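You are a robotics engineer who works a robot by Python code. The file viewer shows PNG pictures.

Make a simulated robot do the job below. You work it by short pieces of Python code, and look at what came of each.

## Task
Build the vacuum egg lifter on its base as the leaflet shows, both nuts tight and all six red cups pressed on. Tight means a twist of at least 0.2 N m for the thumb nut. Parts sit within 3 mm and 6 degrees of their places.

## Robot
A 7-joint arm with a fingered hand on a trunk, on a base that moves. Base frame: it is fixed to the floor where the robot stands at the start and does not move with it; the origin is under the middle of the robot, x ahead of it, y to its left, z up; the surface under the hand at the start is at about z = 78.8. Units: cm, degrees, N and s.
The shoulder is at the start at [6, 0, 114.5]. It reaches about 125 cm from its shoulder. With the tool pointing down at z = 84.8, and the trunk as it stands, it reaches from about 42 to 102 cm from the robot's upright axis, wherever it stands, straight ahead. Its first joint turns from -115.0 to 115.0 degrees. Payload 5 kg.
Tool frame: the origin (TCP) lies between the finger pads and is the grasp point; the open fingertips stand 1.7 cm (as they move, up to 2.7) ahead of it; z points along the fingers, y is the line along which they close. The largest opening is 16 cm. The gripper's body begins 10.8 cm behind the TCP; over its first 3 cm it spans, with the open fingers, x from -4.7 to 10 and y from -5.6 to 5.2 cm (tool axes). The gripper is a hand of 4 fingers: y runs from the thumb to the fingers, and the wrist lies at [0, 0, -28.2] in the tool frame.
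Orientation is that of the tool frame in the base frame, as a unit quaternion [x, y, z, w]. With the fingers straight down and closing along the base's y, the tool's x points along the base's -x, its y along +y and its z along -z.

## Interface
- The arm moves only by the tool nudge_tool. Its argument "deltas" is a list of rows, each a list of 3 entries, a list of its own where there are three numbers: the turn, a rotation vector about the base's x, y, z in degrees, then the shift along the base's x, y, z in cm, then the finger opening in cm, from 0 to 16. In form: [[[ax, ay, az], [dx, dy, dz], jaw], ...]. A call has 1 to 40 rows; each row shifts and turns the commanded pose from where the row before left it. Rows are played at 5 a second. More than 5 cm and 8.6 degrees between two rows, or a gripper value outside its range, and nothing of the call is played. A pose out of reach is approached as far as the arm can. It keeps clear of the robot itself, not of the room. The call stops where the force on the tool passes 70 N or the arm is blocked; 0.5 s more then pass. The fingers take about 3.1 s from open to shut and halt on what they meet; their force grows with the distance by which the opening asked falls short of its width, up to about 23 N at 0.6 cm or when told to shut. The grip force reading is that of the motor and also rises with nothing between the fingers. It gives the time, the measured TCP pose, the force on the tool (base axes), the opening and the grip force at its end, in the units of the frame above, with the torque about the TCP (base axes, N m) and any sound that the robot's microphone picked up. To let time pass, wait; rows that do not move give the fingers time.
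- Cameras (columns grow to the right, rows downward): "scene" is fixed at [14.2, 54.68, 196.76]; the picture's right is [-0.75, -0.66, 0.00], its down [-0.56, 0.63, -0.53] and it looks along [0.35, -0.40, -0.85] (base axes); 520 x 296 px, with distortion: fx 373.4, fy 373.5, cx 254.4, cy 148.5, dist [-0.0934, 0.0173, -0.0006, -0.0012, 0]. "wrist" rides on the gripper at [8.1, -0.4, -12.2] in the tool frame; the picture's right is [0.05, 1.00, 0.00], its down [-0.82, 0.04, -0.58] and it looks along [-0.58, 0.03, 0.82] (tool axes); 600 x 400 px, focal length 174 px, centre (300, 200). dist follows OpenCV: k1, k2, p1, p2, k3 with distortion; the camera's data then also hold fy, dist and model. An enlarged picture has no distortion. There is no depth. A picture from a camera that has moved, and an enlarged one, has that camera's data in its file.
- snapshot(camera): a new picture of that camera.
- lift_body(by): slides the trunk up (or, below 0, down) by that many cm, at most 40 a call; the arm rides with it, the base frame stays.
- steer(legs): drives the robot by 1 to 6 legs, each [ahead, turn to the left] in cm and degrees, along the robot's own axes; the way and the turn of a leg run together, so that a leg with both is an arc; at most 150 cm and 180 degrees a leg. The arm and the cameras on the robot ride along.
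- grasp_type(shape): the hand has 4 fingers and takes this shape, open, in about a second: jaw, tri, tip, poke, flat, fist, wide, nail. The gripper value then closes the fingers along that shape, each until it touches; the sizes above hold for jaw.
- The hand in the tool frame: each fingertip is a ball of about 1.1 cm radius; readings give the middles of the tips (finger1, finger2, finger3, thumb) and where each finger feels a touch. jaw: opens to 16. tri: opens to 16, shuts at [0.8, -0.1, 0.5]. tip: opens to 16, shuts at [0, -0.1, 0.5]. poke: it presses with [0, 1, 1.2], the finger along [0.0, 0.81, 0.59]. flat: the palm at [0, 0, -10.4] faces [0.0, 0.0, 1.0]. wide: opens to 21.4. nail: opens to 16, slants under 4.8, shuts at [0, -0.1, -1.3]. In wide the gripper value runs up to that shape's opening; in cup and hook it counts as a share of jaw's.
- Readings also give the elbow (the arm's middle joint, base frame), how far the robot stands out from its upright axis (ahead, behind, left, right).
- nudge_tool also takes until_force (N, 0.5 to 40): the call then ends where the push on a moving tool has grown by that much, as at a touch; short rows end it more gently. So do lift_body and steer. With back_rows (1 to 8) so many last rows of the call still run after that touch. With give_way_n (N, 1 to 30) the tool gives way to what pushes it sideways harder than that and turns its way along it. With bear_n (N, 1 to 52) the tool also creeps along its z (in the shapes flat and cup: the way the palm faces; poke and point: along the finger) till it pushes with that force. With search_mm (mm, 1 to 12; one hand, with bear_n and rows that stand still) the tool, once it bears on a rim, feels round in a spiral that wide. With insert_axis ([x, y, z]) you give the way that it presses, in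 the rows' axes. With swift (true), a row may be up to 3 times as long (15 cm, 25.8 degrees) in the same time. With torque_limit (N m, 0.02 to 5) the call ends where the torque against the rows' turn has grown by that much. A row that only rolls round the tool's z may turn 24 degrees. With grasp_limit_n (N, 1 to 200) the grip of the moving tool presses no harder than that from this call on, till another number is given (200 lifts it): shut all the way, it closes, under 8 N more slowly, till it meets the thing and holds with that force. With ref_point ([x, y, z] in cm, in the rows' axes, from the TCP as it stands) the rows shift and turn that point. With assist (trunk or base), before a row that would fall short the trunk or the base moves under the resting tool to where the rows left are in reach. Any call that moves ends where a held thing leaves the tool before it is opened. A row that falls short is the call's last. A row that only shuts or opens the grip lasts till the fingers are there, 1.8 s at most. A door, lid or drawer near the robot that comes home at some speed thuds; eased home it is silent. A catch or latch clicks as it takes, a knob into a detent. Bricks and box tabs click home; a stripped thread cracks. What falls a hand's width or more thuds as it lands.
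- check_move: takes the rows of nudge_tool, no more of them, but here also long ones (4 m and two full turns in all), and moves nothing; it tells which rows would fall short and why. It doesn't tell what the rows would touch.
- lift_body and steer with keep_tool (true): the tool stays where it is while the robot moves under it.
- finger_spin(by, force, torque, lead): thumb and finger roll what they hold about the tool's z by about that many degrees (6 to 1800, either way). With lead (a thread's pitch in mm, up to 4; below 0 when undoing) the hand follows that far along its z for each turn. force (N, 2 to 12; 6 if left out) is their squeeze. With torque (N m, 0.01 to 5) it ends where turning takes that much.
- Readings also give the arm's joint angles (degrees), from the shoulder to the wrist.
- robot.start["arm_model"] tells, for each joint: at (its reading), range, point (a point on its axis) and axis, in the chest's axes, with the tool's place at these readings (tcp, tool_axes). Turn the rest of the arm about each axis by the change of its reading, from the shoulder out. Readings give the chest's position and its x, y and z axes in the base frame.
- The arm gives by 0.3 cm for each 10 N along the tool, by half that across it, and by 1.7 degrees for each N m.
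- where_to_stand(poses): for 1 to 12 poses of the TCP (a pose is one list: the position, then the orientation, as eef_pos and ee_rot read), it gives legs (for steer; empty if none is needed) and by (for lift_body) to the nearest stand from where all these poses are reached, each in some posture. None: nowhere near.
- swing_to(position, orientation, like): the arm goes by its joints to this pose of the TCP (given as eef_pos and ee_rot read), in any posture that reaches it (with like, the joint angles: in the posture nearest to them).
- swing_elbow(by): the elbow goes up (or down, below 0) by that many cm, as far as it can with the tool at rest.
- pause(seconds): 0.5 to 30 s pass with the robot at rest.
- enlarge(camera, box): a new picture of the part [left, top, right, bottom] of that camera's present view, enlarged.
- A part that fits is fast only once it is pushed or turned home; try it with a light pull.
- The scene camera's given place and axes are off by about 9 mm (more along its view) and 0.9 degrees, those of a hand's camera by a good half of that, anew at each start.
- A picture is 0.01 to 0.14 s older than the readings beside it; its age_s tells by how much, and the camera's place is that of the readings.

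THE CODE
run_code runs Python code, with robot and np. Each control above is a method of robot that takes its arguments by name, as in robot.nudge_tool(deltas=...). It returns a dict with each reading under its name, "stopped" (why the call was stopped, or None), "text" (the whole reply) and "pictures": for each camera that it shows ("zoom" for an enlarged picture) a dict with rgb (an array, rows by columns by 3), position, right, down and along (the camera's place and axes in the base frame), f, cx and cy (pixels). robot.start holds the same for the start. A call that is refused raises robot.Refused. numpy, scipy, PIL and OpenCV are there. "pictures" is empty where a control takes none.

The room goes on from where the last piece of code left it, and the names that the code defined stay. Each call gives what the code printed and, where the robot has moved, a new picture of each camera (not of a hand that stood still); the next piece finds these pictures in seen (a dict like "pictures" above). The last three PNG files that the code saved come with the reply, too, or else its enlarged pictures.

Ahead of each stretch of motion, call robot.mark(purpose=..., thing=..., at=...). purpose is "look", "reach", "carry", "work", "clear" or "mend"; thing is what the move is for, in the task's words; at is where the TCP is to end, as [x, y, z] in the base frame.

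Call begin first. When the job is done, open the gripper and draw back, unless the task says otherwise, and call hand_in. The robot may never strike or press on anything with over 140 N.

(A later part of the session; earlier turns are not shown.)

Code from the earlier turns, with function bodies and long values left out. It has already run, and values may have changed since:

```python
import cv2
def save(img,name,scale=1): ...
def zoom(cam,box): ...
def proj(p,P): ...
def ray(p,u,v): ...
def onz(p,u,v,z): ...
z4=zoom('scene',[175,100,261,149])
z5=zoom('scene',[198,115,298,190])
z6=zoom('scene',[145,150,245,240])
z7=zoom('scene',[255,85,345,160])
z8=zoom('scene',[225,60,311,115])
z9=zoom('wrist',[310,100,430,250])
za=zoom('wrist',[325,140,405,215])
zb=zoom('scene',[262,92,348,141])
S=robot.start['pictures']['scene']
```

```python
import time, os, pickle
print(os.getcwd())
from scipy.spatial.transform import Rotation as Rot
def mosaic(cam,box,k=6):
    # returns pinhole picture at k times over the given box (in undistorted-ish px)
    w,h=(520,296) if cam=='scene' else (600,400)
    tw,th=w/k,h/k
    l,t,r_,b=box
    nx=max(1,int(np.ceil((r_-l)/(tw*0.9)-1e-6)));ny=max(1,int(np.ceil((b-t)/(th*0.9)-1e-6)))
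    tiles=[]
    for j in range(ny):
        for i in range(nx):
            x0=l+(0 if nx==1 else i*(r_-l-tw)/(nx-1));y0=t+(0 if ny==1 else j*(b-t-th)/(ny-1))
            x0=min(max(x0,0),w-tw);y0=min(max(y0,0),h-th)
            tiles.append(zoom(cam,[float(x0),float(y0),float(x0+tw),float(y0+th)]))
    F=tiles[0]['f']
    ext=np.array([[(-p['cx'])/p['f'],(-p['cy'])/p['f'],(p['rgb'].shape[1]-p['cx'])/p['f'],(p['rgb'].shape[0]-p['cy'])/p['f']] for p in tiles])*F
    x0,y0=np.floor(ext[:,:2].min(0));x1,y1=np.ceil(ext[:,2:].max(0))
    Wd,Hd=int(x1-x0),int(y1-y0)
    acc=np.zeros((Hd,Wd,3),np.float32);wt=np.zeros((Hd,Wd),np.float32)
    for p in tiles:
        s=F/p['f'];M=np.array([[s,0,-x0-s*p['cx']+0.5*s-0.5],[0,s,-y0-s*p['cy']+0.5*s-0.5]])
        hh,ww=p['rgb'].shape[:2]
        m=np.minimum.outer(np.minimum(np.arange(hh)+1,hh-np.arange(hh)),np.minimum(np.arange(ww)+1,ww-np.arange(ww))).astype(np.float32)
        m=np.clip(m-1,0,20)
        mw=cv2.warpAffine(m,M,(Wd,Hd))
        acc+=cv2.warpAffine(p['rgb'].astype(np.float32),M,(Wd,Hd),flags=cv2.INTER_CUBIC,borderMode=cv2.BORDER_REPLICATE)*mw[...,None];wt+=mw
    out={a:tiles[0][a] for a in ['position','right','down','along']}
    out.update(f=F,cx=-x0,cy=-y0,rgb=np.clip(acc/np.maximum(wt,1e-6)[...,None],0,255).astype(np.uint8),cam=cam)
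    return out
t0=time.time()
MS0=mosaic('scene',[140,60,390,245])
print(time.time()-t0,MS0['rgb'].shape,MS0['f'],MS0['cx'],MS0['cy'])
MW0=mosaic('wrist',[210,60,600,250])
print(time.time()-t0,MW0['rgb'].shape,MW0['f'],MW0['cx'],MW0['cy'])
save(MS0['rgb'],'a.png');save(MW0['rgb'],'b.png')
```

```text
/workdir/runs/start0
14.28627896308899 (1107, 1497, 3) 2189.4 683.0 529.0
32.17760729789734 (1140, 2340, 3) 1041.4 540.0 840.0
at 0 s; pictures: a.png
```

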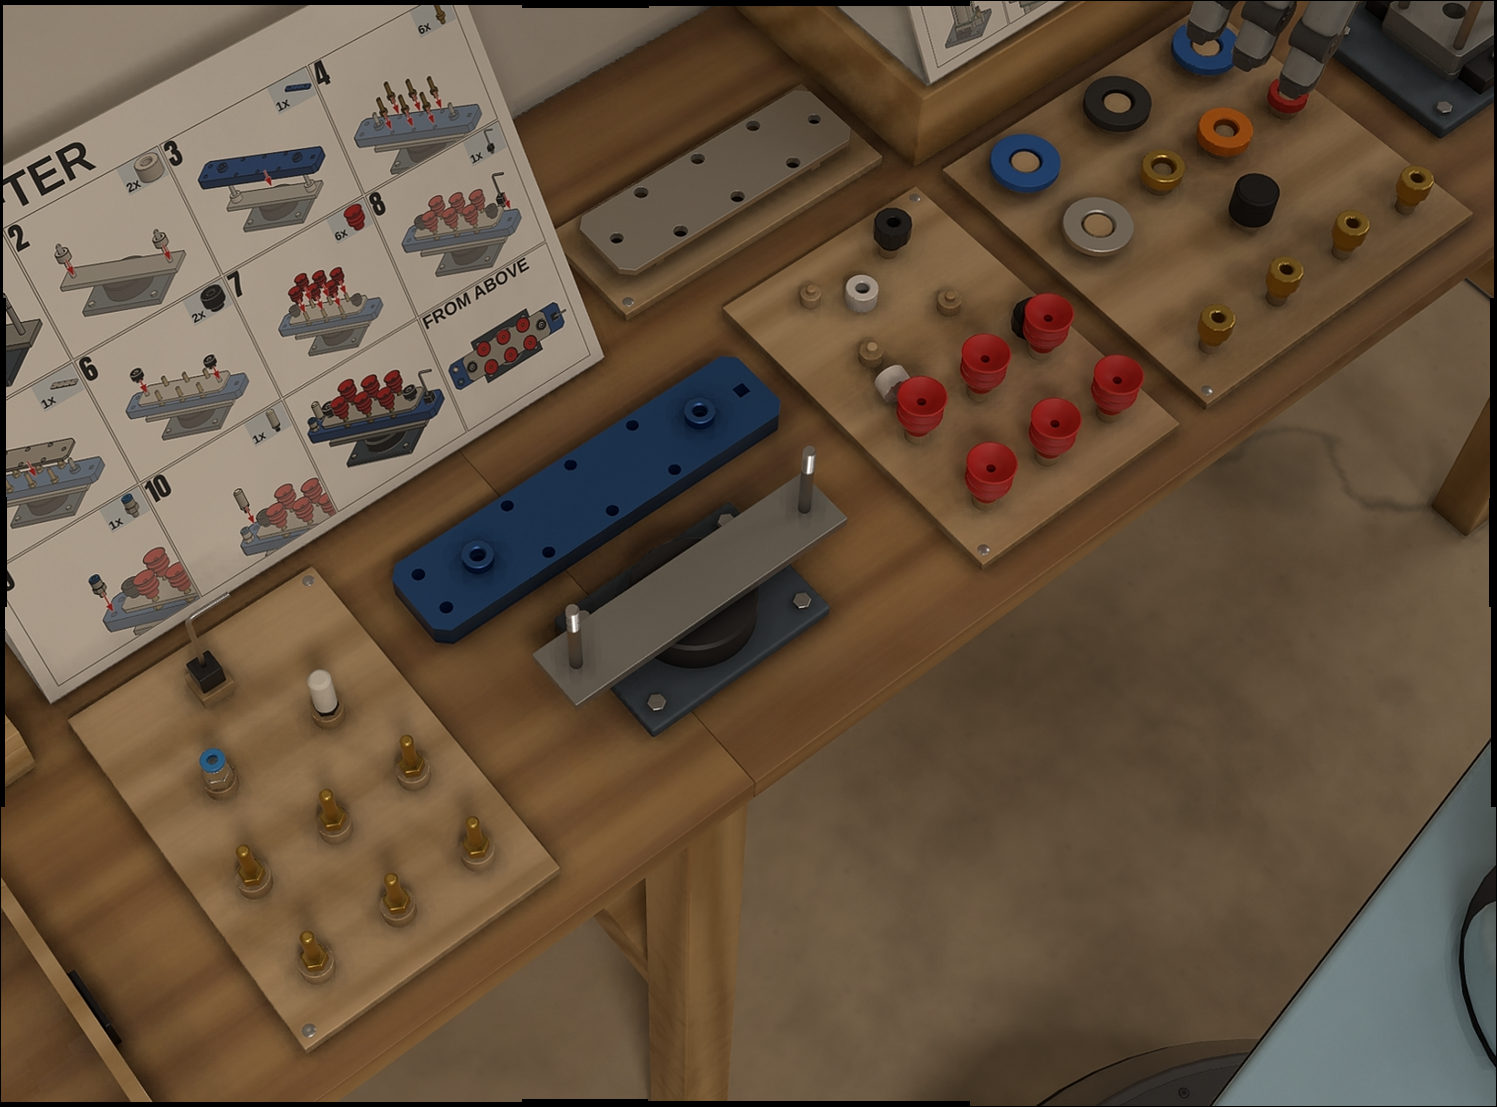

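View /workdir/runs/start0/b.png

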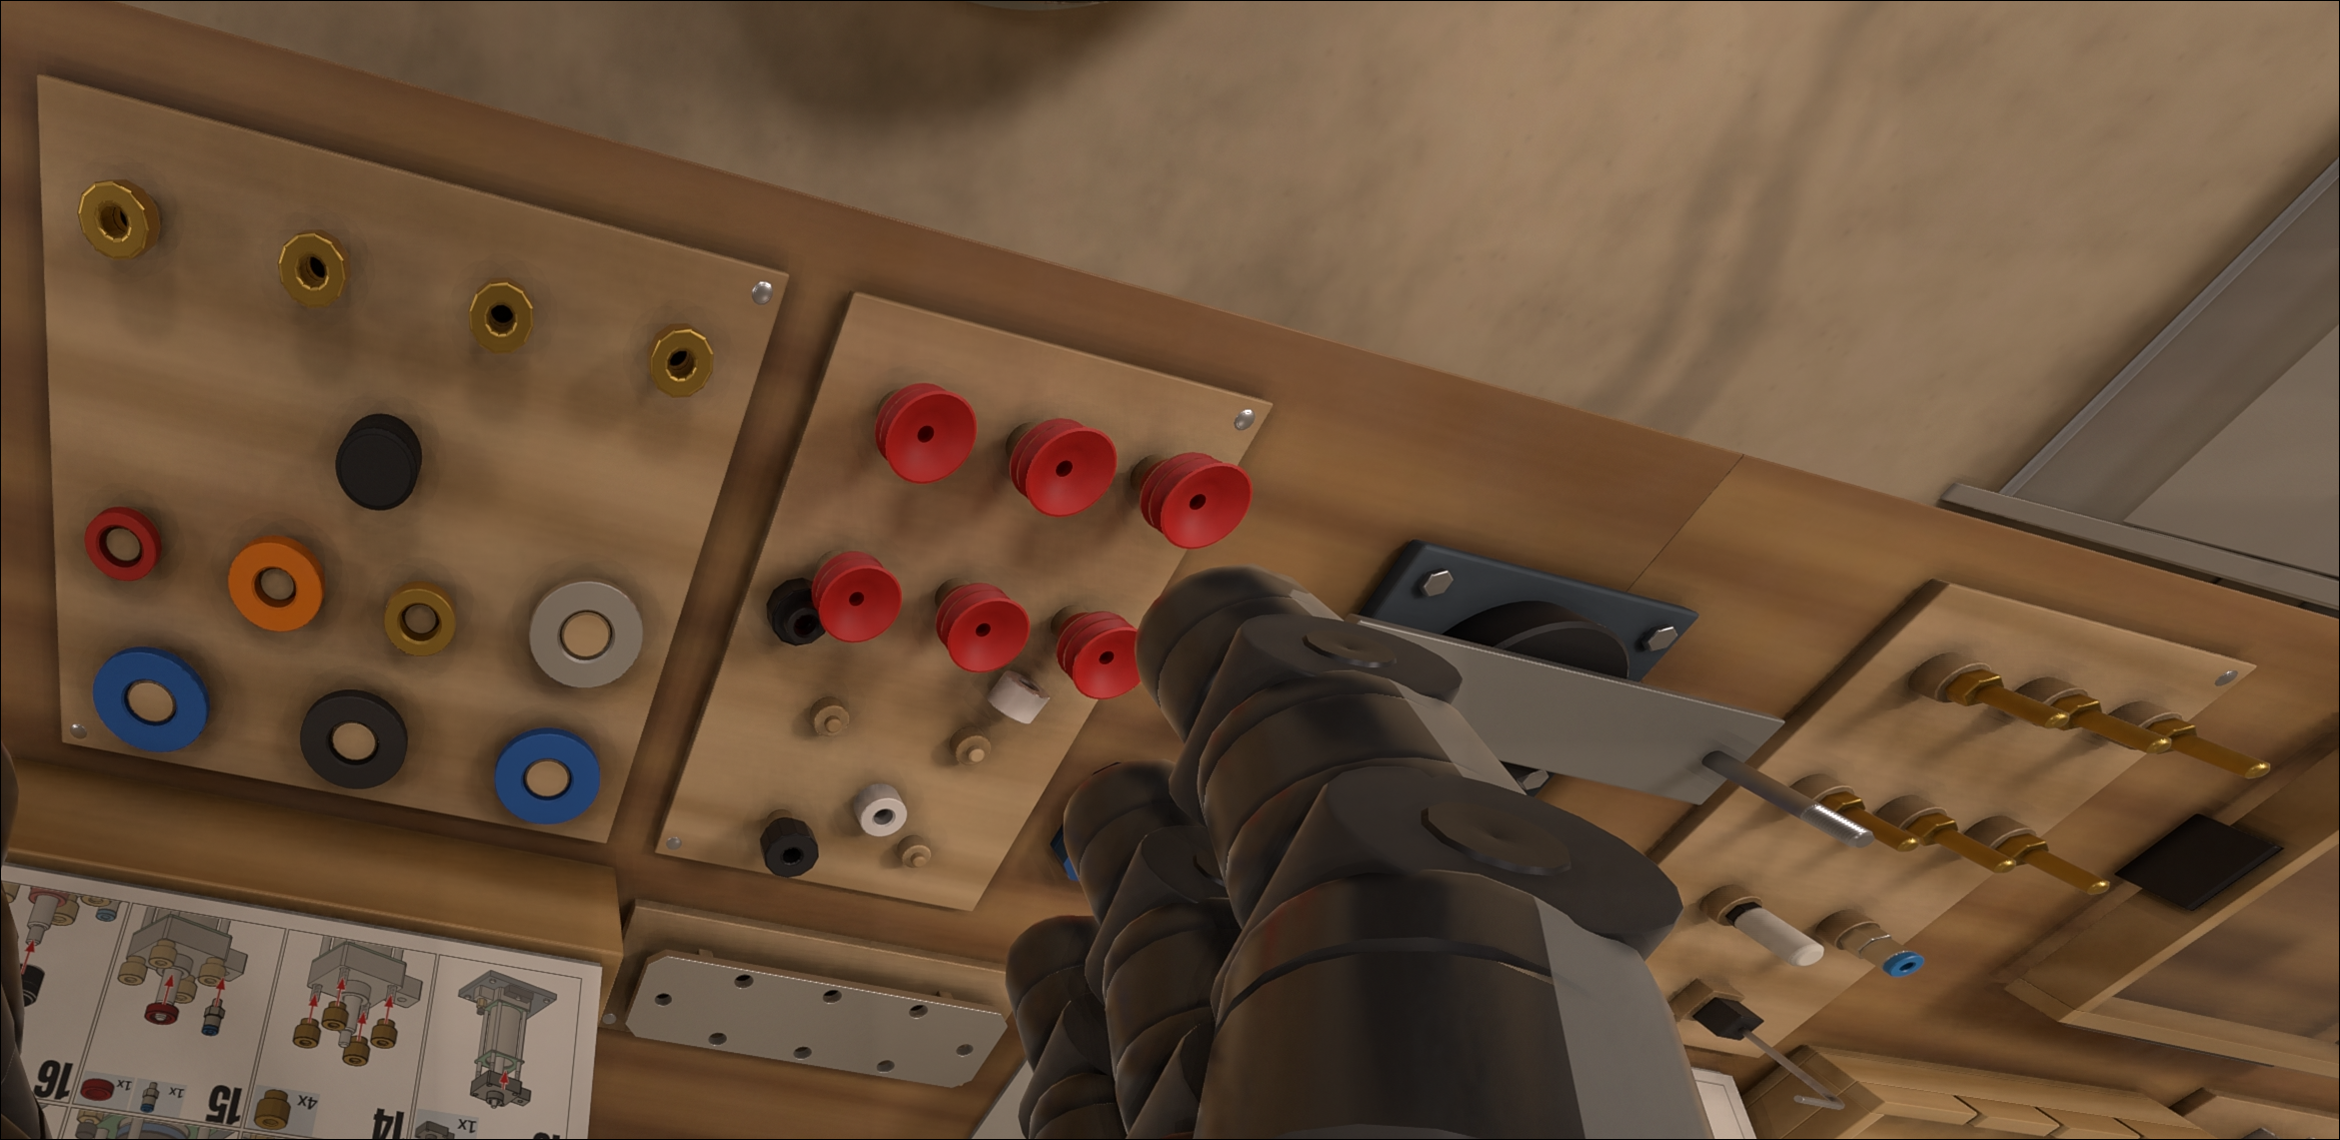

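```python
from scipy.optimize import least_squares
np.set_printoptions(precision=3,suppress=True,linewidth=160)
VIEWS={};OBS={}
def pose_of(r): return np.array(r['eef_pos'],float),Rot.from_quat(r['ee_rot']).as_matrix()
def addview(name,pic,r=None):
    pic=dict(pic)
    if r is not None: pic['tcp'],pic['Rt']=pose_of(r)
    VIEWS[name]=pic
def obs(view,d):
    for k,uv in d.items(): OBS.setdefault(k,{})[view]=np.array(uv,float)
addview('S0',MS0);addview('W0',MW0,robot.start)
obs('S0',dict(pA=(616,238),p1=(641,192),p2=(697,159),p3=(753,125),pB=(814,119),p6=(793,163),p5=(737,196),p4=(680,231),
 c1=(921,402),c2=(985,358),c3=(1048,318),c4=(991,468),c5=(1055,423),c6=(1117,380),
 srn=(983,550),srf=(915,198),spl=(627,301),sot=(1207,391),slf=(308,580),sln=(308,1030),
 bR=(802,600),bL=(657,702),studL=(572,608),studR=(809,451),
 t1=(406,740),t2=(326,794),t3=(242,850),t4=(473,821),t5=(391,878),t6=(307,936),
 sp1=(862,288),nut1=(893,222),pg1=(811,290),pg2=(871,347),pg3=(950,296),fit=(212,760),sil=(320,679),
 o1=(1025,162),o2=(1098,224),o3=(1117,103),g1=(1218,317),g2=(1286,268),g3=(1352,222),g4=(1417,178)))
obs('W0',dict(pB=(663,998),p6=(743,980),p5=(832,995),p4=(918,1010),pA=(964,1049),p1=(885,1065),p2=(802,1052),p3=(717,1038),
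 c6=(925,433),c5=(1064,468),c4=(1197,501),c3=(856,598),c2=(983,629),c1=(1106,657),
 srn=(1244,419),srf=(673,842),sot=(762,292),sln=(2226,677),bR=(1438,582),bL=(1662,638),studL=(1863,838),
 t4=(2058,719),t5=(2160,744),t6=(2260,769),t1=(1908,843),t2=(2006,864),t3=(2100,885),
 sp1=(883,816),nut1=(792,854),pg1=(917,857),pg2=(976,754),pg3=(834,724),fit=(1904,964),sil=(1808,953),
 o1=(547,778),o2=(586,633),o3=(354,741),g1=(681,362),g2=(501,318),g3=(312,271),g4=(114,220)))
CAL={'scene':np.zeros(6),'wrist':np.zeros(6)}
def corr(p,cal=None):
    cal=CAL[p['cam']] if cal is None else cal
    Rc=np.stack([p['right'],p['down'],p['along']],1)
    U,_,Vt=np.linalg.svd(Rc);Rc=U@Vt
    q=dict(p);q['position']=p['position']+Rc@cal[:3]
    R2=Rc@Rot.from_rotvec(np.radians(cal[3:])).as_matrix()
    q['right'],q['down'],q['along']=R2.T
    return q
def tri(name):
    A=np.zeros((3,3));b=np.zeros(3)
    for v,uv in OBS[name].items():
        p=corr(VIEWS[v]);d=ray(p,*uv);M=np.eye(3)-np.outer(d,d);A+=M;b+=M@p['position']
    return np.linalg.solve(A,b)
PT={}
def BA(verbose=True):
    names=[k for k in OBS if len(OBS[k])>=2]
    x0=np.concatenate([CAL['scene'],CAL['wrist']]+[tri(k) for k in names])
    def res(x,det=False):
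        cal={'scene':x[:6],'wrist':x[6:12]}
        V={v:corr(p,cal[p['cam']]) for v,p in VIEWS.items()}
        out=[x[:3]/np.array([.5,.5,.9]),x[3:6]/0.55,x[6:9]/0.3,x[9:12]/0.3];dd={}
        for i,k in enumerate(names):
            for v,uv in OBS[k].items():
                e=proj(V[v],x[12+3*i:15+3*i])[0]-uv;out.append(e/1.0);dd[k,v]=e
        return dd if det else np.concatenate(out)
    s=least_squares(res,x0,loss='soft_l1')
    CAL['scene']=s.x[:6];CAL['wrist']=s.x[6:12]
    for i,k in enumerate(names):PT[k]=s.x[12+3*i:15+3*i]
    dd=res(s.x,True)
    if verbose:
        print(CAL)
        for k in names: print(k,PT[k],' '.join(f"{v}:{np.linalg.norm(dd[k,v]):.1f}" for v in OBS[k]))
BA()
```

```text
{'scene': array([-0.12 ,  0.175,  0.352,  0.635, -0.17 , -0.1  ]), 'wrist': array([-0.051,  0.025, -0.06 ,  0.109,  0.273,  0.179])}
pA [ 83.075 -15.093  80.254] S0:0.1 W0:0.1
p1 [ 84.554 -19.278  80.289] S0:0.1 W0:0.1
p2 [ 83.739 -24.228  80.236] S0:0.4 W0:0.3
p3 [ 82.83  -29.239  80.281] S0:0.1 W0:0.1
pB [ 79.984 -32.62   80.212] S0:0.2 W0:0.2
p6 [ 78.461 -28.475  80.187] S0:0.3 W0:0.2
p5 [ 79.32  -23.475  80.24 ] S0:0.4 W0:0.3
p4 [ 80.206 -18.493  80.231] S0:0.0 W0:0.0
c1 [ 58.108 -17.014  82.044] S0:0.4 W0:0.3
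c2 [ 57.13  -22.511  82.102] S0:0.2 W0:0.1
c3 [ 56.095 -27.955  82.03 ] S0:0.3 W0:0.2
c4 [ 51.618 -15.919  82.046] S0:0.4 W0:0.2
c5 [ 50.671 -21.392  82.064] S0:0.3 W0:0.2
c6 [ 49.724 -26.862  81.989] S0:0.1 W0:0.1
srn [ 49.397 -12.915  78.238] S0:0.3 W0:0.2
srf [ 70.898 -33.014  78.347] S0:0.2 W0:0.2
sot [ 45.93  -32.837  78.161] S0:0.7 W0:0.3
sln [58.113 37.342 78.469] S0:0.1 W0:0.1
bR [55.344 -2.09  78.932] S0:0.0 W0:0.0
bL [57.319  9.257 78.967] S0:0.9 W0:0.6
studL [61.466 11.662 88.398] S0:0.8 W0:0.5
t1 [64.893 22.382 83.155] S0:0.1 W0:0.1
t2 [65.791 27.841 83.215] S0:0.3 W0:0.2
t3 [66.758 33.36  83.229] S0:0.6 W0:0.5
t4 [58.401 23.455 83.193] S0:0.2 W0:0.2
t5 [59.351 28.964 83.19 ] S0:0.0 W0:0.0
t6 [60.297 34.433 83.254] S0:0.1 W0:0.0
sp1 [ 67.926 -23.308  79.704] S0:0.2 W0:0.1
nut1 [ 69.099 -27.92   81.556] S0:0.3 W0:0.2
pg1 [ 70.416 -20.937  79.556] S0:0.6 W0:0.4
pg2 [ 64.287 -19.811  79.696] S0:0.0 W0:0.0
pg3 [ 63.05  -26.763  79.671] S0:0.3 W0:0.2
fit [72.974 30.435 81.921] S0:0.5 W0:0.5
sil [71.571 22.924 83.103] S0:0.1 W0:0.0
o1 [ 66.468 -39.697  79.842] S0:0.4 W0:0.2
o2 [ 59.136 -38.439  79.83 ] S0:1.2 W0:0.7
o3 [ 64.924 -48.644  79.827] S0:0.3 W0:0.2
g1 [ 47.917 -35.985  81.385] S0:0.3 W0:0.1
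g2 [ 46.821 -42.433  81.482] S0:0.6 W0:0.3
g3 [ 45.716 -48.885  81.434] S0:0.5 W0:0.2
g4 [ 44.557 -55.328  81.38 ] S0:0.0 W0:0.0
at 0 s; pictures: none, as the robot has not moved
```

```python
from scipy.spatial.transform import Slerp
LAST={'r':robot.start}
def show(r,extra=()):
    ks=['t','eef_pos','ee_rot','wrist_force','torque','width','gripper_force','fingertips','joint angles']
    if r.get('stopped'): print('STOPPED:',r['stopped'])
    print(r['text'])
def do(fn,quiet=False,**kw):
    r=getattr(robot,fn)(**kw);LAST['r']=r
    if not quiet: print(r['text'])
    elif r.get('stopped'): print('STOPPED:',r['stopped'])
    return r
def cur(): return pose_of(LAST['r'])
def Rdown(ydeg,tilt=0):
    # closing axis (tool y) at azimuth ydeg; tilt>0: camera side goes up
    y=np.array([np.cos(np.radians(ydeg)),np.sin(np.radians(ydeg)),0]);z=np.array([0,0,-1.]);x=np.cross(y,z)
    R=np.stack([x,y,z],1)
    return R@Rot.from_euler('y',tilt,degrees=True).as_matrix()
def rows_path(wps,p0=None,R0=None,j0=None,v=3.5,w=7.5,ease=True,round_=0.0):
    # wps: list of (pos,R,jaw); a flowing path through them
    if p0 is None: p0,R0=cur()
    if j0 is None: j0=LAST.get('jaw',LAST['r']['width'])
    P=[np.array(p0,float)]+[np.array(a[0],float) for a in wps];Rs=[R0];J=[j0]
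    for a in wps:
        Rs.append(Rs[-1] if a[1] is None else a[1]);J.append(J[-1] if a[2] is None else a[2])
    Rr=Rot.from_matrix(np.array(Rs));T=[0]
    for i in range(len(wps)):
        vv=wps[i][3] if len(wps[i])>3 else v
        T.append(T[-1]+max(np.linalg.norm(P[i+1]-P[i])/vv,np.degrees((Rr[i+1]*Rr[i].inv()).magnitude())/w,1e-3))
    T=np.array(T);tot=T[-1]
    if ease:
        n=int(np.ceil(tot+1.5));wts=np.ones(n)
        if n>=4: wts[0]=0.45;wts[-1]=0.3;wts[-2]=0.75
        elif n>=2: wts[-1]=0.5
    else:
        n=max(1,int(np.ceil(tot-1e-6)));wts=np.ones(n)
    ts=np.minimum(np.concatenate([[0],np.cumsum(wts)/wts.sum()*tot]),tot)
    Pi=np.stack([np.interp(ts,T,np.array(P)[:,k]) for k in range(3)],1)
    if round_>0 and n>3:
        Q=Pi.copy();Q[1:-1]=(1-round_)*Pi[1:-1]+round_*0.5*(Pi[:-2]+Pi[2:]);Pi=Q
    Ri=Slerp(T,Rr)(ts);Ji=np.interp(ts,T,J)
    rows=[[np.degrees((Ri[i+1]*Ri[i].inv()).as_rotvec()).round(4).tolist(),(Pi[i+1]-Pi[i]).round(4).tolist(),round(float(Ji[i+1]),3)] for i in range(n)]
    return rows
def play(rows,quiet=False,**kw):
    r=None
    for i in range(0,len(rows),40):
        r=do('nudge_tool',quiet=quiet,deltas=rows[i:i+40],**kw)
        LAST['jaw']=rows[i:i+40][-1][2]
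        if r.get('stopped'): break
    return r
print(Rdown(90),Rdown(90,30))
robot.mark(purpose='reach',thing='upright spacer',at=[67.9,-23.3,80.0])
r=do('grasp_type',shape='tip')
for yd in (-10,170,40):
    rows=rows_path([([67.9,-23.3,92],Rdown(yd),4.0)])
    print(yd,robot.check_move(deltas=rows)['text'])
```

```text
[[-1.  0.  0.]
 [ 0.  1.  0.]
 [ 0.  0. -1.]] [[-0.866  0.    -0.5  ]
 [ 0.     1.     0.   ]
 [ 0.5    0.    -0.866]]
t: 0.9
eef_pos: [48.89, -41.05, 109.28]
ee_rot: [0.0, 1.0, -0.001, 0.0]
wrist_force: [-0.4, -0.1, 0.3]
torque: [0.01, -0.03, 0.03]
width: 15.97
gripper_force: 0.0
shape: tip
fingertips: [[2.98, 11.99, -0.99], [0.02, 8.98, 0.74], [-3.01, 11.97, -0.97], [-0.03, -9.32, 0.4]]
joint angles: [66.5, 19.7, 27.6, 107.8, -10.9, 55.1, -123.9]
elbow: [15.83, -18.03, 160.5]
trunk travel left (down, up): [-50.0, 49.0]
robot x, y, heading: [-0.09, 0.06, 0.2]
stands out: [55.6, 31.0, 35.0, 51.9]
chest position: [-0.01, 0.01, 114.45]
chest axes: [[1.0, 0.0, -0.0001], [0.0, 1.0, 0.0001], [0.0001, -0.0001, 1.0]]
-10 every row is in reach
fingertips at the last pose, as now bent (base frame): [[80.2, -22.5, 92.9], [76.8, -24.9, 91.2], [79.1, -28.4, 92.9], [58.8, -21.7, 91.4]]
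170 every row is in reach
fingertips at the last pose, as now bent (base frame): [[55.6, -24.2, 92.9], [59.0, -21.8, 91.2], [56.7, -18.3, 92.9], [77.0, -24.9, 91.5]]
40 every row is in reach
fingertips at the last pose, as now bent (base frame): [[75.1, -13.3, 92.9], [74.8, -17.5, 91.2], [78.9, -17.9, 92.9], [60.8, -29.3, 91.4]]
at 1 s; pictures: scene, wrist
```

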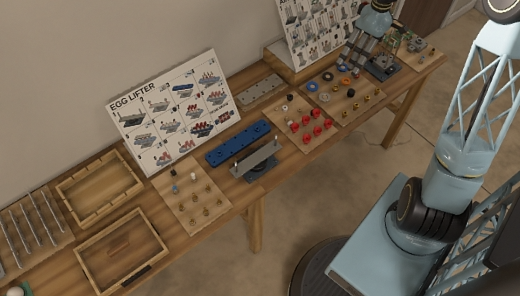

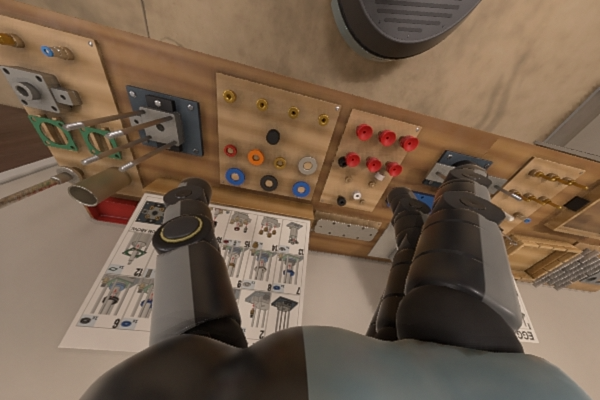

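```python
LAST['jaw']=16
robot.mark(purpose='reach',thing='upright spacer',at=[67.9,-23.3,80.4])
r=play(rows_path([([62,-27.5,96],Rdown(30),7.0)]))
t0=time.time()
MW1=mosaic('wrist',[120,0,480,240],k=4);addview('W1',MW1,r)
print(time.time()-t0,MW1['rgb'].shape)
save(MW1['rgb'],'a.png')
```

```text
t: 3.4
eef_pos: [61.92, -27.57, 95.9]
ee_rot: [0.501, 0.865, 0.0, 0.001]
wrist_force: [-0.9, 0.5, -0.7]
torque: [-0.05, -0.01, 0.01]
width: 7.18
gripper_force: 2.6
shape: tip
fingertips: [[3.03, 12.37, -1.43], [-0.02, 4.35, 0.58], [-2.96, 12.3, -1.38], [0.0, -5.16, 0.39]]
joint angles: [36.5, 30.3, 13.0, 108.8, -9.9, 41.8, -47.6]
elbow: [29.69, -16.36, 155.36]
joints allow a turn about the tool's z of: [280.0, -170.0]
trunk travel left (down, up): [-50.0, 49.0]
robot x, y, heading: [-0.09, 0.06, 0.2]
stands out: [76.0, 31.0, 35.0, 35.0]
chest position: [-0.01, 0.04, 114.45]
chest axes: [[1.0, 0.0, -0.0001], [0.0, 1.0, -0.0002], [0.0001, 0.0002, 1.0]]
5.882296323776245 (960, 1440, 3)
at 3 s; pictures: scene, wrist, a.png
```

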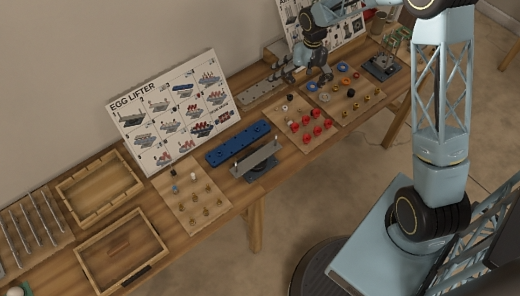

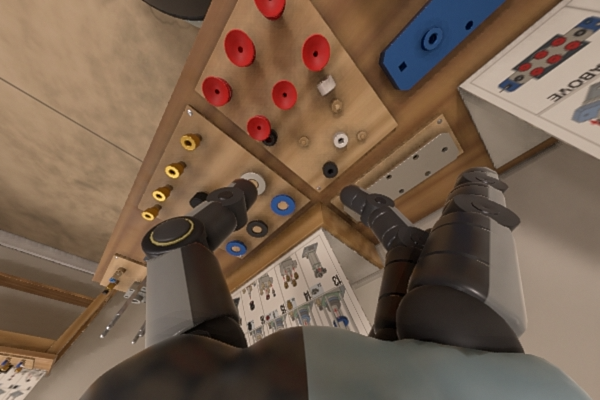

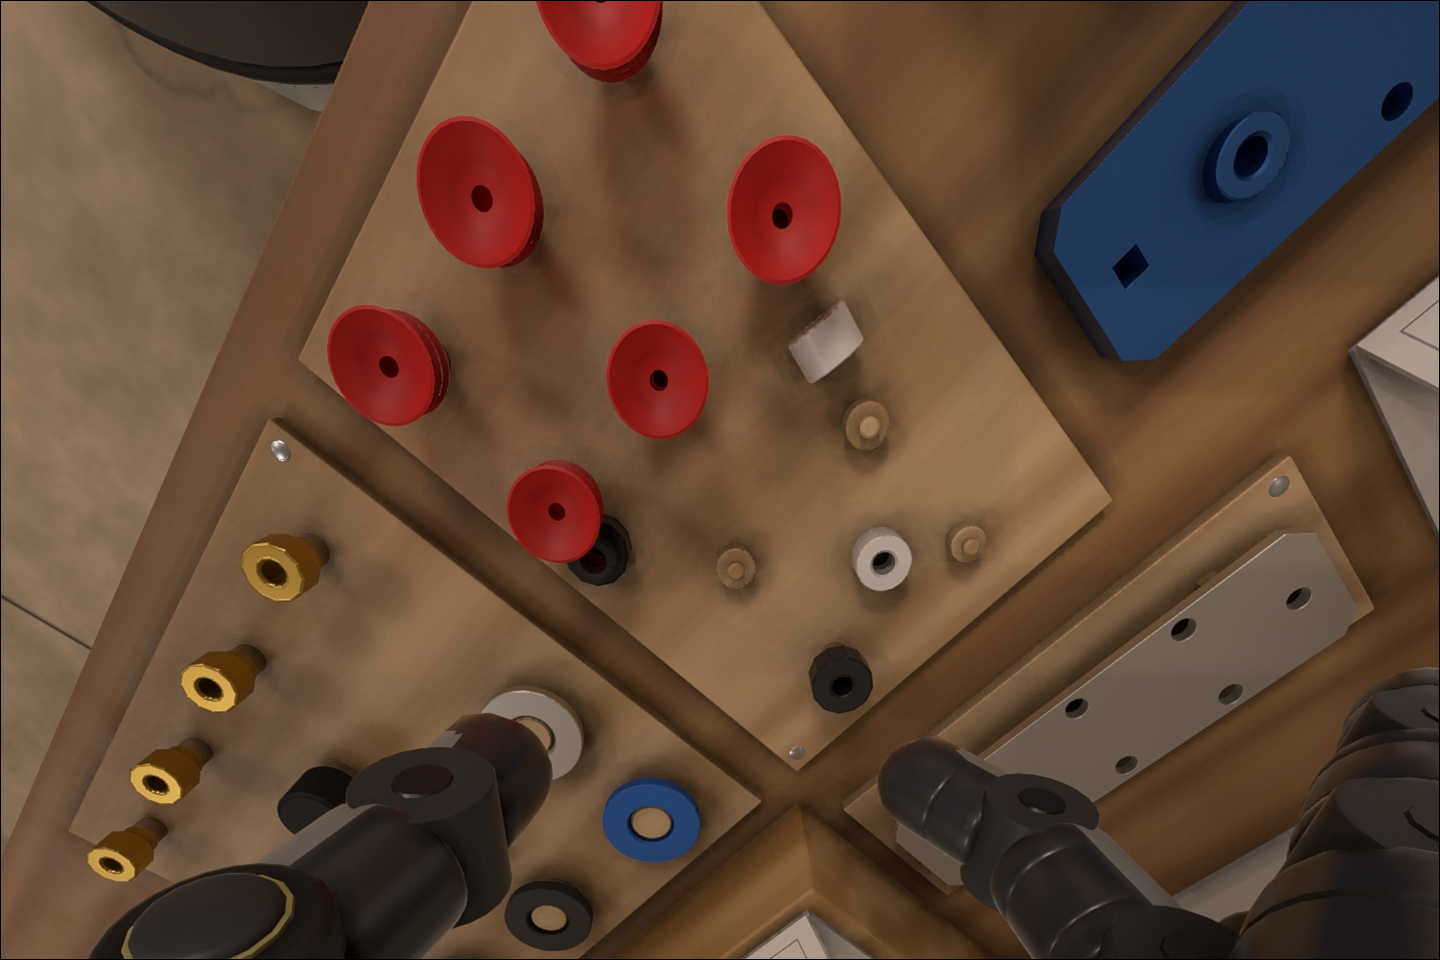

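```python
from scipy.ndimage import map_coordinates, gaussian_filter1d
def sample(p,P):
    uv=proj(p,P.reshape(-1,3))-0.5
    im=p['rgb']
    out=np.stack([map_coordinates(im[...,c].astype(np.float32),[uv[:,1],uv[:,0]],order=1,cval=np.nan) for c in range(3)],-1)
    return out.reshape(P.shape[:-1]+(3,))
def ortho(p,C,half=2.0,n=200,ex=(0,-1,0),ey=(-1,0,0)):
    # picture right = ex, down = ey
    hx,hy=(half,half) if np.isscalar(half) else half
    nx=n;ny=int(round(n*hy/hx))
    a=(np.arange(nx)+.5)/nx*2*hx-hx;b=(np.arange(ny)+.5)/ny*2*hy-hy
    P=np.array(C,float)+a[None,:,None]*np.array(ex,float)+b[:,None,None]*np.array(ey,float)
    uv=(proj(p,P.reshape(-1,3))-0.5).reshape(ny,nx,2).astype(np.float32)
    return cv2.remap(p['rgb'],uv[...,0],uv[...,1],cv2.INTER_CUBIC)
def circfit(p,C,rad,tol=0.12,shift=0.3,e1=(1,0,0),e2=(0,1,0),pol=0,rtol=0.06,arc=None):
    C=np.array(C,float);e1=np.array(e1,float);e2=np.array(e2,float)
    th=np.linspace(0,2*np.pi,90,endpoint=False)
    if arc is not None: th=np.radians(np.linspace(arc[0],arc[1],70))
    D=np.cos(th)[:,None]*e1+np.sin(th)[:,None]*e2
    pix=np.linalg.norm(C-p['position'])/p['f']
    def grad(Cs,r):
        h=max(0.8*pix,0.012)
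        a=sample(p,Cs[...,None,:]+D*(r+h));b=sample(p,Cs[...,None,:]+D*(r-h))
        g=np.log(a+12)-np.log(b+12)
        g=np.linalg.norm(g,axis=-1) if pol==0 else np.maximum(pol*g.sum(-1),0)
        return np.sqrt(np.nan_to_num(g))
    if shift>0:
        s=np.arange(-shift,shift+1e-6,max(0.02,shift/15));G=C+s[:,None,None]*e1+s[None,:,None]*e2
        best=None
        for r in np.linspace(rad-rtol,rad+rtol,5):
            sc=grad(G,r).mean(-1);i=np.unravel_index(sc.argmax(),sc.shape)
            if best is None or sc[i]>best[0]: best=(sc[i],G[i],r)
        _,C,rad=best
    for it,tl in enumerate((max(0.06,1.5*pix),max(0.04,1.2*pix))):
        rs=np.linspace(rad-tl*2,rad+tl*2,41)
        v=sample(p,C+D[:,None,:]*rs[None,:,None]);ok=~np.isnan(v).any((1,2));v=np.nan_to_num(v)
        g=gaussian_filter1d(v,max(1,0.5*pix/(rs[1]-rs[0])),axis=1,order=1)
        g=np.linalg.norm(g,axis=-1) if pol==0 else np.maximum(pol*g.sum(-1),0)
        g=g[:,10:31];k=g.argmax(1);w=g.max(1);ok&=(k>0)&(k<20)
        rr=rs[10+k]
        if ok.sum()<8: return C,rad,0
        w=np.minimum(w/np.median(w[ok]),1.5)
        A=np.stack([np.cos(th),np.sin(th),np.ones_like(th)],1)
        s=least_squares(lambda x:((A@x-rr)*w)[ok]/(0.3*pix+0.004),[0,0,rad],loss='cauchy')
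        C=C+s.x[0]*e1+s.x[1]*e2;rad=s.x[2];q=(np.abs(A@s.x-rr)[ok]<0.6*pix+0.008).sum()/len(th)
    return C,rad,q
def sheet(ims,cols=8):
    h=max(i.shape[0] for i in ims);w=max(i.shape[1] for i in ims);rows=(len(ims)+cols-1)//cols
    out=np.zeros((rows*h,min(cols,len(ims))*w,3),np.uint8)
    for k,i in enumerate(ims): out[k//cols*h:k//cols*h+i.shape[0],k%cols*w:k%cols*w+i.shape[1]]=i
    return out
def patch(p,C,rad,label='',n=160,half=None):
    half=half or max(0.7,rad*1.5)
    im=ortho(p,C,half,n).copy()
    im=np.clip(255*(im/255.)**0.7,0,255).astype(np.uint8)
    for a in np.linspace(0,2*np.pi,24,endpoint=False):
        cv2.circle(im,(int(round(n/2-.5+rad/half*n/2*np.cos(a))),int(round(n/2-.5+rad/half*n/2*np.sin(a)))),1,(0,255,0),-1)
    cv2.putText(im,label,(2,12),0,0.4,(255,255,0),1);return im
obs('W1',dict(c1=(782,215),c2=(659,380),c3=(557,511),c5=(482,198),c6=(388,366),sot=(280,451),srf=(797,752),spl=(1278,486),
 pA=(1298,598),p4=(1183,628),p5=(1076,707),p1=(1230,693),p2=(1126,764),sp1=(883,561),nut1=(842,685),pg1=(971,547),pg2=(869,427),pg3=(735,571),
 o1=(651,822),o3=(547,917),g1=(273,572),g2=(208,687),g3=(156,783),g4=(111,864),mB=(1253,155),m3=(1397,101),msq=(1131,266)))
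obs('S0',dict(mB=(700,410),m3=(632,425),msq=(741,390),mA=(478,554),m2=(570,465),m1=(507,506),m4=(548,552),m5=(612,510),m6=(674,469),mF=(446,607),mS=(418,574)))
BA()
```

```text
{'scene': array([ 0.004, -0.09 ,  1.807,  0.738,  0.214, -0.106]), 'wrist': array([-0.395, -0.233, -0.279,  0.205,  0.082,  0.218])}
pA [ 82.267 -15.966  80.615] S0:0.2 W0:0.3 W1:0.2
p1 [ 83.72  -20.089  80.664] S0:0.3 W0:0.2 W1:0.3
p2 [ 82.9   -24.999  80.642] S0:0.4 W0:0.2 W1:0.1
p3 [ 81.984 -29.948  80.704] S0:0.2 W0:0.1
pB [ 79.158 -33.285  80.655] S0:0.3 W0:0.2
p6 [ 77.669 -29.182  80.615] S0:0.2 W0:0.2
p5 [ 78.536 -24.232  80.639] S0:0.5 W0:0.2 W1:0.2
p4 [ 79.422 -19.309  80.609] S0:0.2 W0:0.2 W1:0.2
c1 [ 57.585 -17.796  82.44 ] S0:0.3 W0:0.4 W1:0.2
c2 [ 56.629 -23.217  82.493] S0:0.3 W0:0.4 W1:0.3
c3 [ 55.581 -28.602  82.451] S0:0.3 W0:0.0 W1:0.2
c4 [ 51.182 -16.687  82.438] S0:0.3 W0:0.2
c5 [ 50.234 -22.09   82.467] S0:0.4 W0:0.1 W1:0.2
c6 [ 49.258 -27.512  82.462] S0:0.3 W0:0.5 W1:0.4
srn [ 48.985 -13.723  78.672] S0:0.3 W0:0.2
srf [ 70.194 -33.651  78.815] S0:0.4 W0:0.1 W1:0.4
spl [ 79.005 -13.467  78.771] S0:0.6 W1:0.3
sot [ 45.494 -33.443  78.77 ] S0:1.2 W0:0.4 W1:0.5
sln [57.732 35.977 78.752] S0:0.1 W0:0.1
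bR [54.898 -3.02  79.31 ] S0:0.1 W0:0.0
bL [56.88   8.204 79.309] S0:0.8 W0:0.6
studL [61.013 10.618 88.613] S0:0.9 W0:0.6
t1 [64.413 21.187 83.403] S0:0.0 W0:0.0
t2 [65.312 26.582 83.449] S0:0.2 W0:0.2
t3 [66.28  32.036 83.449] S0:0.5 W0:0.4
t4 [57.996 22.269 83.448] S0:0.2 W0:0.1
t5 [58.949 27.714 83.431] S0:0.1 W0:0.0
t6 [59.896 33.119 83.481] S0:0.1 W0:0.1
sp1 [ 67.255 -24.028  80.124] S0:0.3 W0:0.7 W1:0.8
nut1 [ 68.441 -28.609  81.979] S0:0.2 W0:0.6 W1:0.4
pg1 [ 69.812 -21.706  79.992] S0:0.5 W0:1.8 W1:1.3
pg2 [ 63.684 -20.605  80.129] S0:0.5 W0:0.4 W1:0.5
pg3 [ 62.435 -27.487  80.163] S0:0.8 W0:0.5 W1:1.0
fit [72.412 29.116 82.155] S0:0.7 W0:0.7
sil [71.013 21.701 83.341] S0:0.1 W0:0.1
o1 [ 65.768 -40.246  80.361] S0:0.3 W0:0.1 W1:0.1
o2 [ 58.529 -38.984  80.352] S0:1.3 W0:0.7
o3 [ 64.146 -49.048  80.479] S0:0.6 W0:0.3 W1:0.6
g1 [ 47.464 -36.533  81.891] S0:0.2 W0:0.2 W1:0.2
g2 [ 46.348 -42.882  82.018] S0:0.7 W0:0.4 W1:0.9
g3 [ 45.241 -49.248  82.027] S0:0.4 W0:0.2 W1:0.5
g4 [ 44.086 -55.585  82.067] S0:0.5 W0:0.2 W1:0.5
mB [68.531 -8.952 80.612] W1:0.2 S0:0.4
m3 [71.386 -5.585 79.777] W1:0.0 S0:0.0
msq [ 67.955 -12.382  79.805] W1:0.1 S0:0.2
at 3 s; pictures: none, as the robot has not moved
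```

```python
RAD={};LEVEL={}
for k in 'pA p1 p2 p3 pB p4 p5 p6'.split(): RAD[k]=(0.45,1);LEVEL[k]='plate'
for k in 'c1 c2 c3 c4 c5 c6'.split(): RAD[k]=(0.27,1);LEVEL[k]='cup'
for k in 'srn srf spl sot sln slf'.split(): LEVEL[k]='tray'
for k in 't1 t2 t3 t4 t5 t6'.split(): LEVEL[k]='stem'
for k in 'g1 g2 g3 g4'.split(): LEVEL[k]='g'
for k in 'bR bL'.split(): LEVEL[k]='bolt'
for k in 'm1 m2 m3 m4 m5 m6 mF mS'.split(): RAD[k]=(0.42,1);LEVEL[k]='man'
LEVEL['msq']='man';LEVEL['mA']=LEVEL['mB']='boss';LEVEL['studL']=LEVEL['studR']='stud'
RAD['sp1']=(0.95,-1);RAD['nut1']=(1.12,1);RAD['mA']=RAD['mB']=(0.43,1);RAD['o1']=(0.9,-1);RAD['o3']=(0.9,-1)
DV={}
def view(v):
    p=corr(VIEWS[v])
    if v in DV:
        p=corr(p,DV[v])
    return p
def tri(name):
    A=np.zeros((3,3));b=np.zeros(3)
    for v,uv in OBS[name].items():
        p=view(v);d=ray(p,*uv);M=np.eye(3)-np.outer(d,d);A+=M;b+=M@p['position']
    return np.linalg.solve(A,b)
from scipy.sparse import lil_matrix
SIG={}
LV={}
def BA(verbose=True,only=None):
    lv=sorted({LEVEL[k] for k in OBS if k in LEVEL and len(OBS[k])>=2})
    names=[k for k in OBS if len(OBS[k])>=2 or (LEVEL.get(k) in lv and len(OBS[k])==1)]
    wv=[v for v in VIEWS if VIEWS[v]['cam']=='wrist']
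    X={k:tri(k) for k in names if len(OBS[k])>=2}
    L0=[np.median([X[k][2] for k in X if LEVEL.get(k)==l]) for l in lv]
    for k in names:
        if k not in X:
            (v,uv),=OBS[k].items();X[k]=onz(view(v),*uv,L0[lv.index(LEVEL[k])])
    o1=12+6*len(wv);o2=o1+len(lv)
    x0=np.concatenate([CAL['scene'],CAL['wrist']]+[DV.get(v,np.zeros(6)) for v in wv]+[L0]+[X[k] for k in names])
    byv={v:[i for i,k in enumerate(names) if v in OBS[k]] for v in VIEWS}
    UV={v:np.array([OBS[names[i]][v] for i in byv[v]]) for v in VIEWS}
    SG={v:np.array([SIG.get((names[i],v),1.0) for i in byv[v]]) for v in VIEWS}
    li=[i for i,k in enumerate(names) if LEVEL.get(k) in lv];lj=[lv.index(LEVEL[names[i]]) for i in li]
    def res(x,det=False):
        cal={'scene':x[:6],'wrist':x[6:12]};P=x[o2:].reshape(-1,3)
        out=[x[:3]/np.array([.6,.6,1.2]),x[3:6]/0.55,x[6:9]/0.35,x[9:12]/0.3,(x[12:o1].reshape(-1,6)/np.array([.015]*3+[.03]*3)).ravel(),(P[li,2]-x[o1:o2][lj])/0.01];dd={}
        for v,p in VIEWS.items():
            if not byv[v]: continue
            q=corr(p,cal[p['cam']])
            if v in wv: j=12+6*wv.index(v);q=corr(q,x[j:j+6])
            e=proj(q,P[byv[v]])-UV[v];out.append((e/SG[v][:,None]).ravel())
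            if det:
                for i,ee in zip(byv[v],e): dd[names[i],v]=ee
        return dd if det else np.concatenate(out)
    s=least_squares(res,x0,loss='soft_l1',x_scale='jac',max_nfev=40)
    CAL['scene']=s.x[:6];CAL['wrist']=s.x[6:12]
    for j,v in enumerate(wv): DV[v]=s.x[12+6*j:18+6*j]
    for j,l in enumerate(lv): LV[l]=s.x[o1+j]
    for i,k in enumerate(names):PT[k]=s.x[o2+3*i:o2+3*i+3]
    dd=res(s.x,True)
    cov=np.linalg.pinv(s.jac.T@s.jac);sd=np.sqrt(np.diag(cov))
    print(CAL,'sd wrist',sd[6:12]);print({l:round(z,3) for l,z in LV.items()})
    if verbose:
        print({v:DV[v].round(3) for v in wv[-4:]})
        for k in names:
            if only is None or k in only: print(k,PT[k],' '.join(f"{v}:{np.linalg.norm(dd[k,v]):.1f}" for v in OBS[k]))
    print('large:',[(k,v,round(float(np.linalg.norm(e)),1)) for (k,v),e in dd.items() if np.linalg.norm(e)>1.8])
def refine(v,keys,shift=0.12,fromobs=True,minq=0.45):
    p=view(v);ims=[]
    for k in keys:
        if k not in RAD or k not in PT: continue
        C=onz(p,*OBS[k][v],PT[k][2]) if (fromobs and v in OBS[k]) else PT[k]
        uv=proj(p,C)[0]
        if not(8<uv[0]<p['rgb'].shape[1]-8 and 8<uv[1]<p['rgb'].shape[0]-8): continue
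        C2,r2,q=circfit(p,C,RAD[k][0],shift=shift,pol=RAD[k][1])
        ims.append(patch(p,C2,r2,f'{v} {k} {r2:.2f} {q:.1f}'))
        if q>=minq: OBS[k][v]=proj(p,C2)[0];SIG[k,v]=0.5
    return ims
BA(False)
ims=[]
for v in ('S0','W0','W1'): ims+=refine(v,[k for k in RAD if v in OBS[k]])
save(sheet(ims,10),'a.png')
BA()
```

```text
{'scene': array([ 0.14 , -0.473,  2.17 ,  0.619,  0.185, -0.1  ]), 'wrist': array([-0.408, -0.178, -0.134,  0.298,  0.073,  0.242])} sd wrist [0.119 0.255 0.328 0.101 0.143 0.199]
{'bolt': np.float64(79.318), 'boss': np.float64(80.605), 'cup': np.float64(82.454), 'g': np.float64(81.952), 'man': np.float64(79.781), 'plate': np.float64(80.585), 'stem': np.float64(83.432), 'stud': np.float64(88.596), 'tray': np.float64(78.744)}
large: [('pg1', 'W0', 1.8)]
{'scene': array([ 0.234, -0.46 ,  2.226,  0.655,  0.137, -0.066]), 'wrist': array([-0.396, -0.157, -0.123,  0.339,  0.035,  0.286])} sd wrist [0.117 0.236 0.318 0.077 0.143 0.199]
{'bolt': np.float64(79.337), 'boss': np.float64(80.512), 'cup': np.float64(82.497), 'g': np.float64(81.957), 'man': np.float64(79.816), 'plate': np.float64(80.65), 'stem': np.float64(83.437), 'stud': np.float64(88.603), 'tray': np.float64(78.752)}
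{'W0': array([-0.   ,  0.002, -0.002, -0.005, -0.009,  0.01 ]), 'W1': array([-0.   , -0.002,  0.001,  0.007,  0.01 , -0.008])}
pA [ 82.238 -16.096  80.649] S0:0.2 W0:0.1 W1:0.1
p1 [ 83.734 -20.201  80.65 ] S0:0.0 W0:0.0 W1:0.0
p2 [ 82.872 -25.104  80.65 ] S0:0.1 W0:0.1 W1:0.1
p3 [ 82.    -30.003  80.65 ] S0:0.0 W0:0.0
pB [ 79.178 -33.348  80.65 ] S0:0.1 W0:0.1
p6 [ 77.68  -29.239  80.65 ] S0:0.0 W0:0.0
p5 [ 78.549 -24.339  80.65 ] S0:0.1 W0:0.0 W1:0.0
p4 [ 79.42  -19.437  80.649] S0:0.2 W0:0.1 W1:0.1
c1 [ 57.65  -17.895  82.497] S0:0.2 W0:0.2 W1:0.1
c2 [ 56.691 -23.29   82.497] S0:0.3 W0:0.2 W1:0.1
c3 [ 55.638 -28.655  82.497] S0:0.2 W0:0.2 W1:0.1
c4 [ 51.277 -16.769  82.496] S0:0.5 W0:0.2
c5 [ 50.32  -22.157  82.496] S0:0.4 W0:0.2 W1:0.1
c6 [ 49.361 -27.549  82.496] S0:0.4 W0:0.1 W1:0.0
srn [ 49.063 -13.843  78.752] S0:0.4 W0:0.3
srf [ 70.214 -33.714  78.752] S0:0.8 W0:0.3 W1:0.4
spl [ 79.012 -13.579  78.752] S0:1.4 W1:0.6
sot [ 45.559 -33.463  78.753] S0:0.3 W0:0.2 W1:0.4
slf [79.066 15.819 78.752] S0:0.0
sln [57.863 35.704 78.753] S0:0.2 W0:0.1
bR [54.979 -3.174 79.337] S0:0.4 W0:0.3
bL [56.972  8.004 79.337] S0:0.6 W0:0.4
studL [61.106 10.391 88.603] S0:1.1 W0:0.7
studR [58.069 -6.79  88.603] S0:0.0
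t1 [64.505 20.908 83.435] S0:0.6 W0:0.8
t2 [65.417 26.314 83.437] S0:0.4 W0:0.4
t3 [66.393 31.749 83.436] S0:0.6 W0:0.7
t4 [58.111 22.028 83.438] S0:0.3 W0:0.3
t5 [59.069 27.441 83.436] S0:0.1 W0:0.2
t6 [60.023 32.864 83.439] S0:0.7 W0:0.6
sp1 [ 67.309 -24.124  80.2  ] S0:0.2 W0:0.1 W1:0.1
nut1 [ 68.495 -28.698  81.961] S0:0.1 W0:0.1 W1:0.1
pg1 [ 69.843 -21.798  79.97 ] S0:0.5 W0:2.3 W1:0.8
pg2 [ 63.717 -20.691  80.121] S0:0.7 W0:0.3 W1:0.2
pg3 [ 62.467 -27.554  80.145] S0:0.7 W0:0.5 W1:0.6
fit [72.51  28.847 82.121] S0:0.4 W0:0.3
sil [71.1   21.447 83.313] S0:0.3 W0:0.2
o1 [ 65.798 -40.278  80.381] S0:0.1 W0:0.1 W1:0.1
o2 [ 58.575 -39.018  80.297] S0:2.2 W0:1.0
o3 [ 64.231 -49.095  80.38 ] S0:0.2 W0:0.3 W1:0.2
g1 [ 47.534 -36.534  81.955] S0:0.7 W0:1.3 W1:1.1
g2 [ 46.404 -42.891  81.958] S0:1.9 W0:0.4 W1:1.1
g3 [ 45.292 -49.248  81.958] S0:1.6 W0:0.2 W1:0.8
g4 [ 44.131 -55.597  81.958] S0:1.0 W0:0.3 W1:0.4
mB [68.575 -9.087 80.512] W1:0.0 S0:0.1
m3 [71.411 -5.733 79.816] W1:0.0 S0:0.1
msq [ 67.984 -12.49   79.816] W1:0.2 S0:0.5
mA [71.599  8.212 80.512] S0:0.0
m2 [72.266 -0.823 79.816] S0:0.0
m1 [73.116  4.088 79.816] S0:0.0
m4 [68.797  4.853 79.816] S0:0.0
m5 [67.936 -0.05  79.816] S0:0.0
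m6 [67.078 -4.964 79.816] S0:0.0
mF [70.738 11.892 79.816] S0:0.0
mS [73.688 11.372 79.816] S0:0.0
large: [('o2', 'S0', 2.2), ('g2', 'S0', 1.9), ('pg1', 'W0', 2.3)]
at 3 s; pictures: a.png
```

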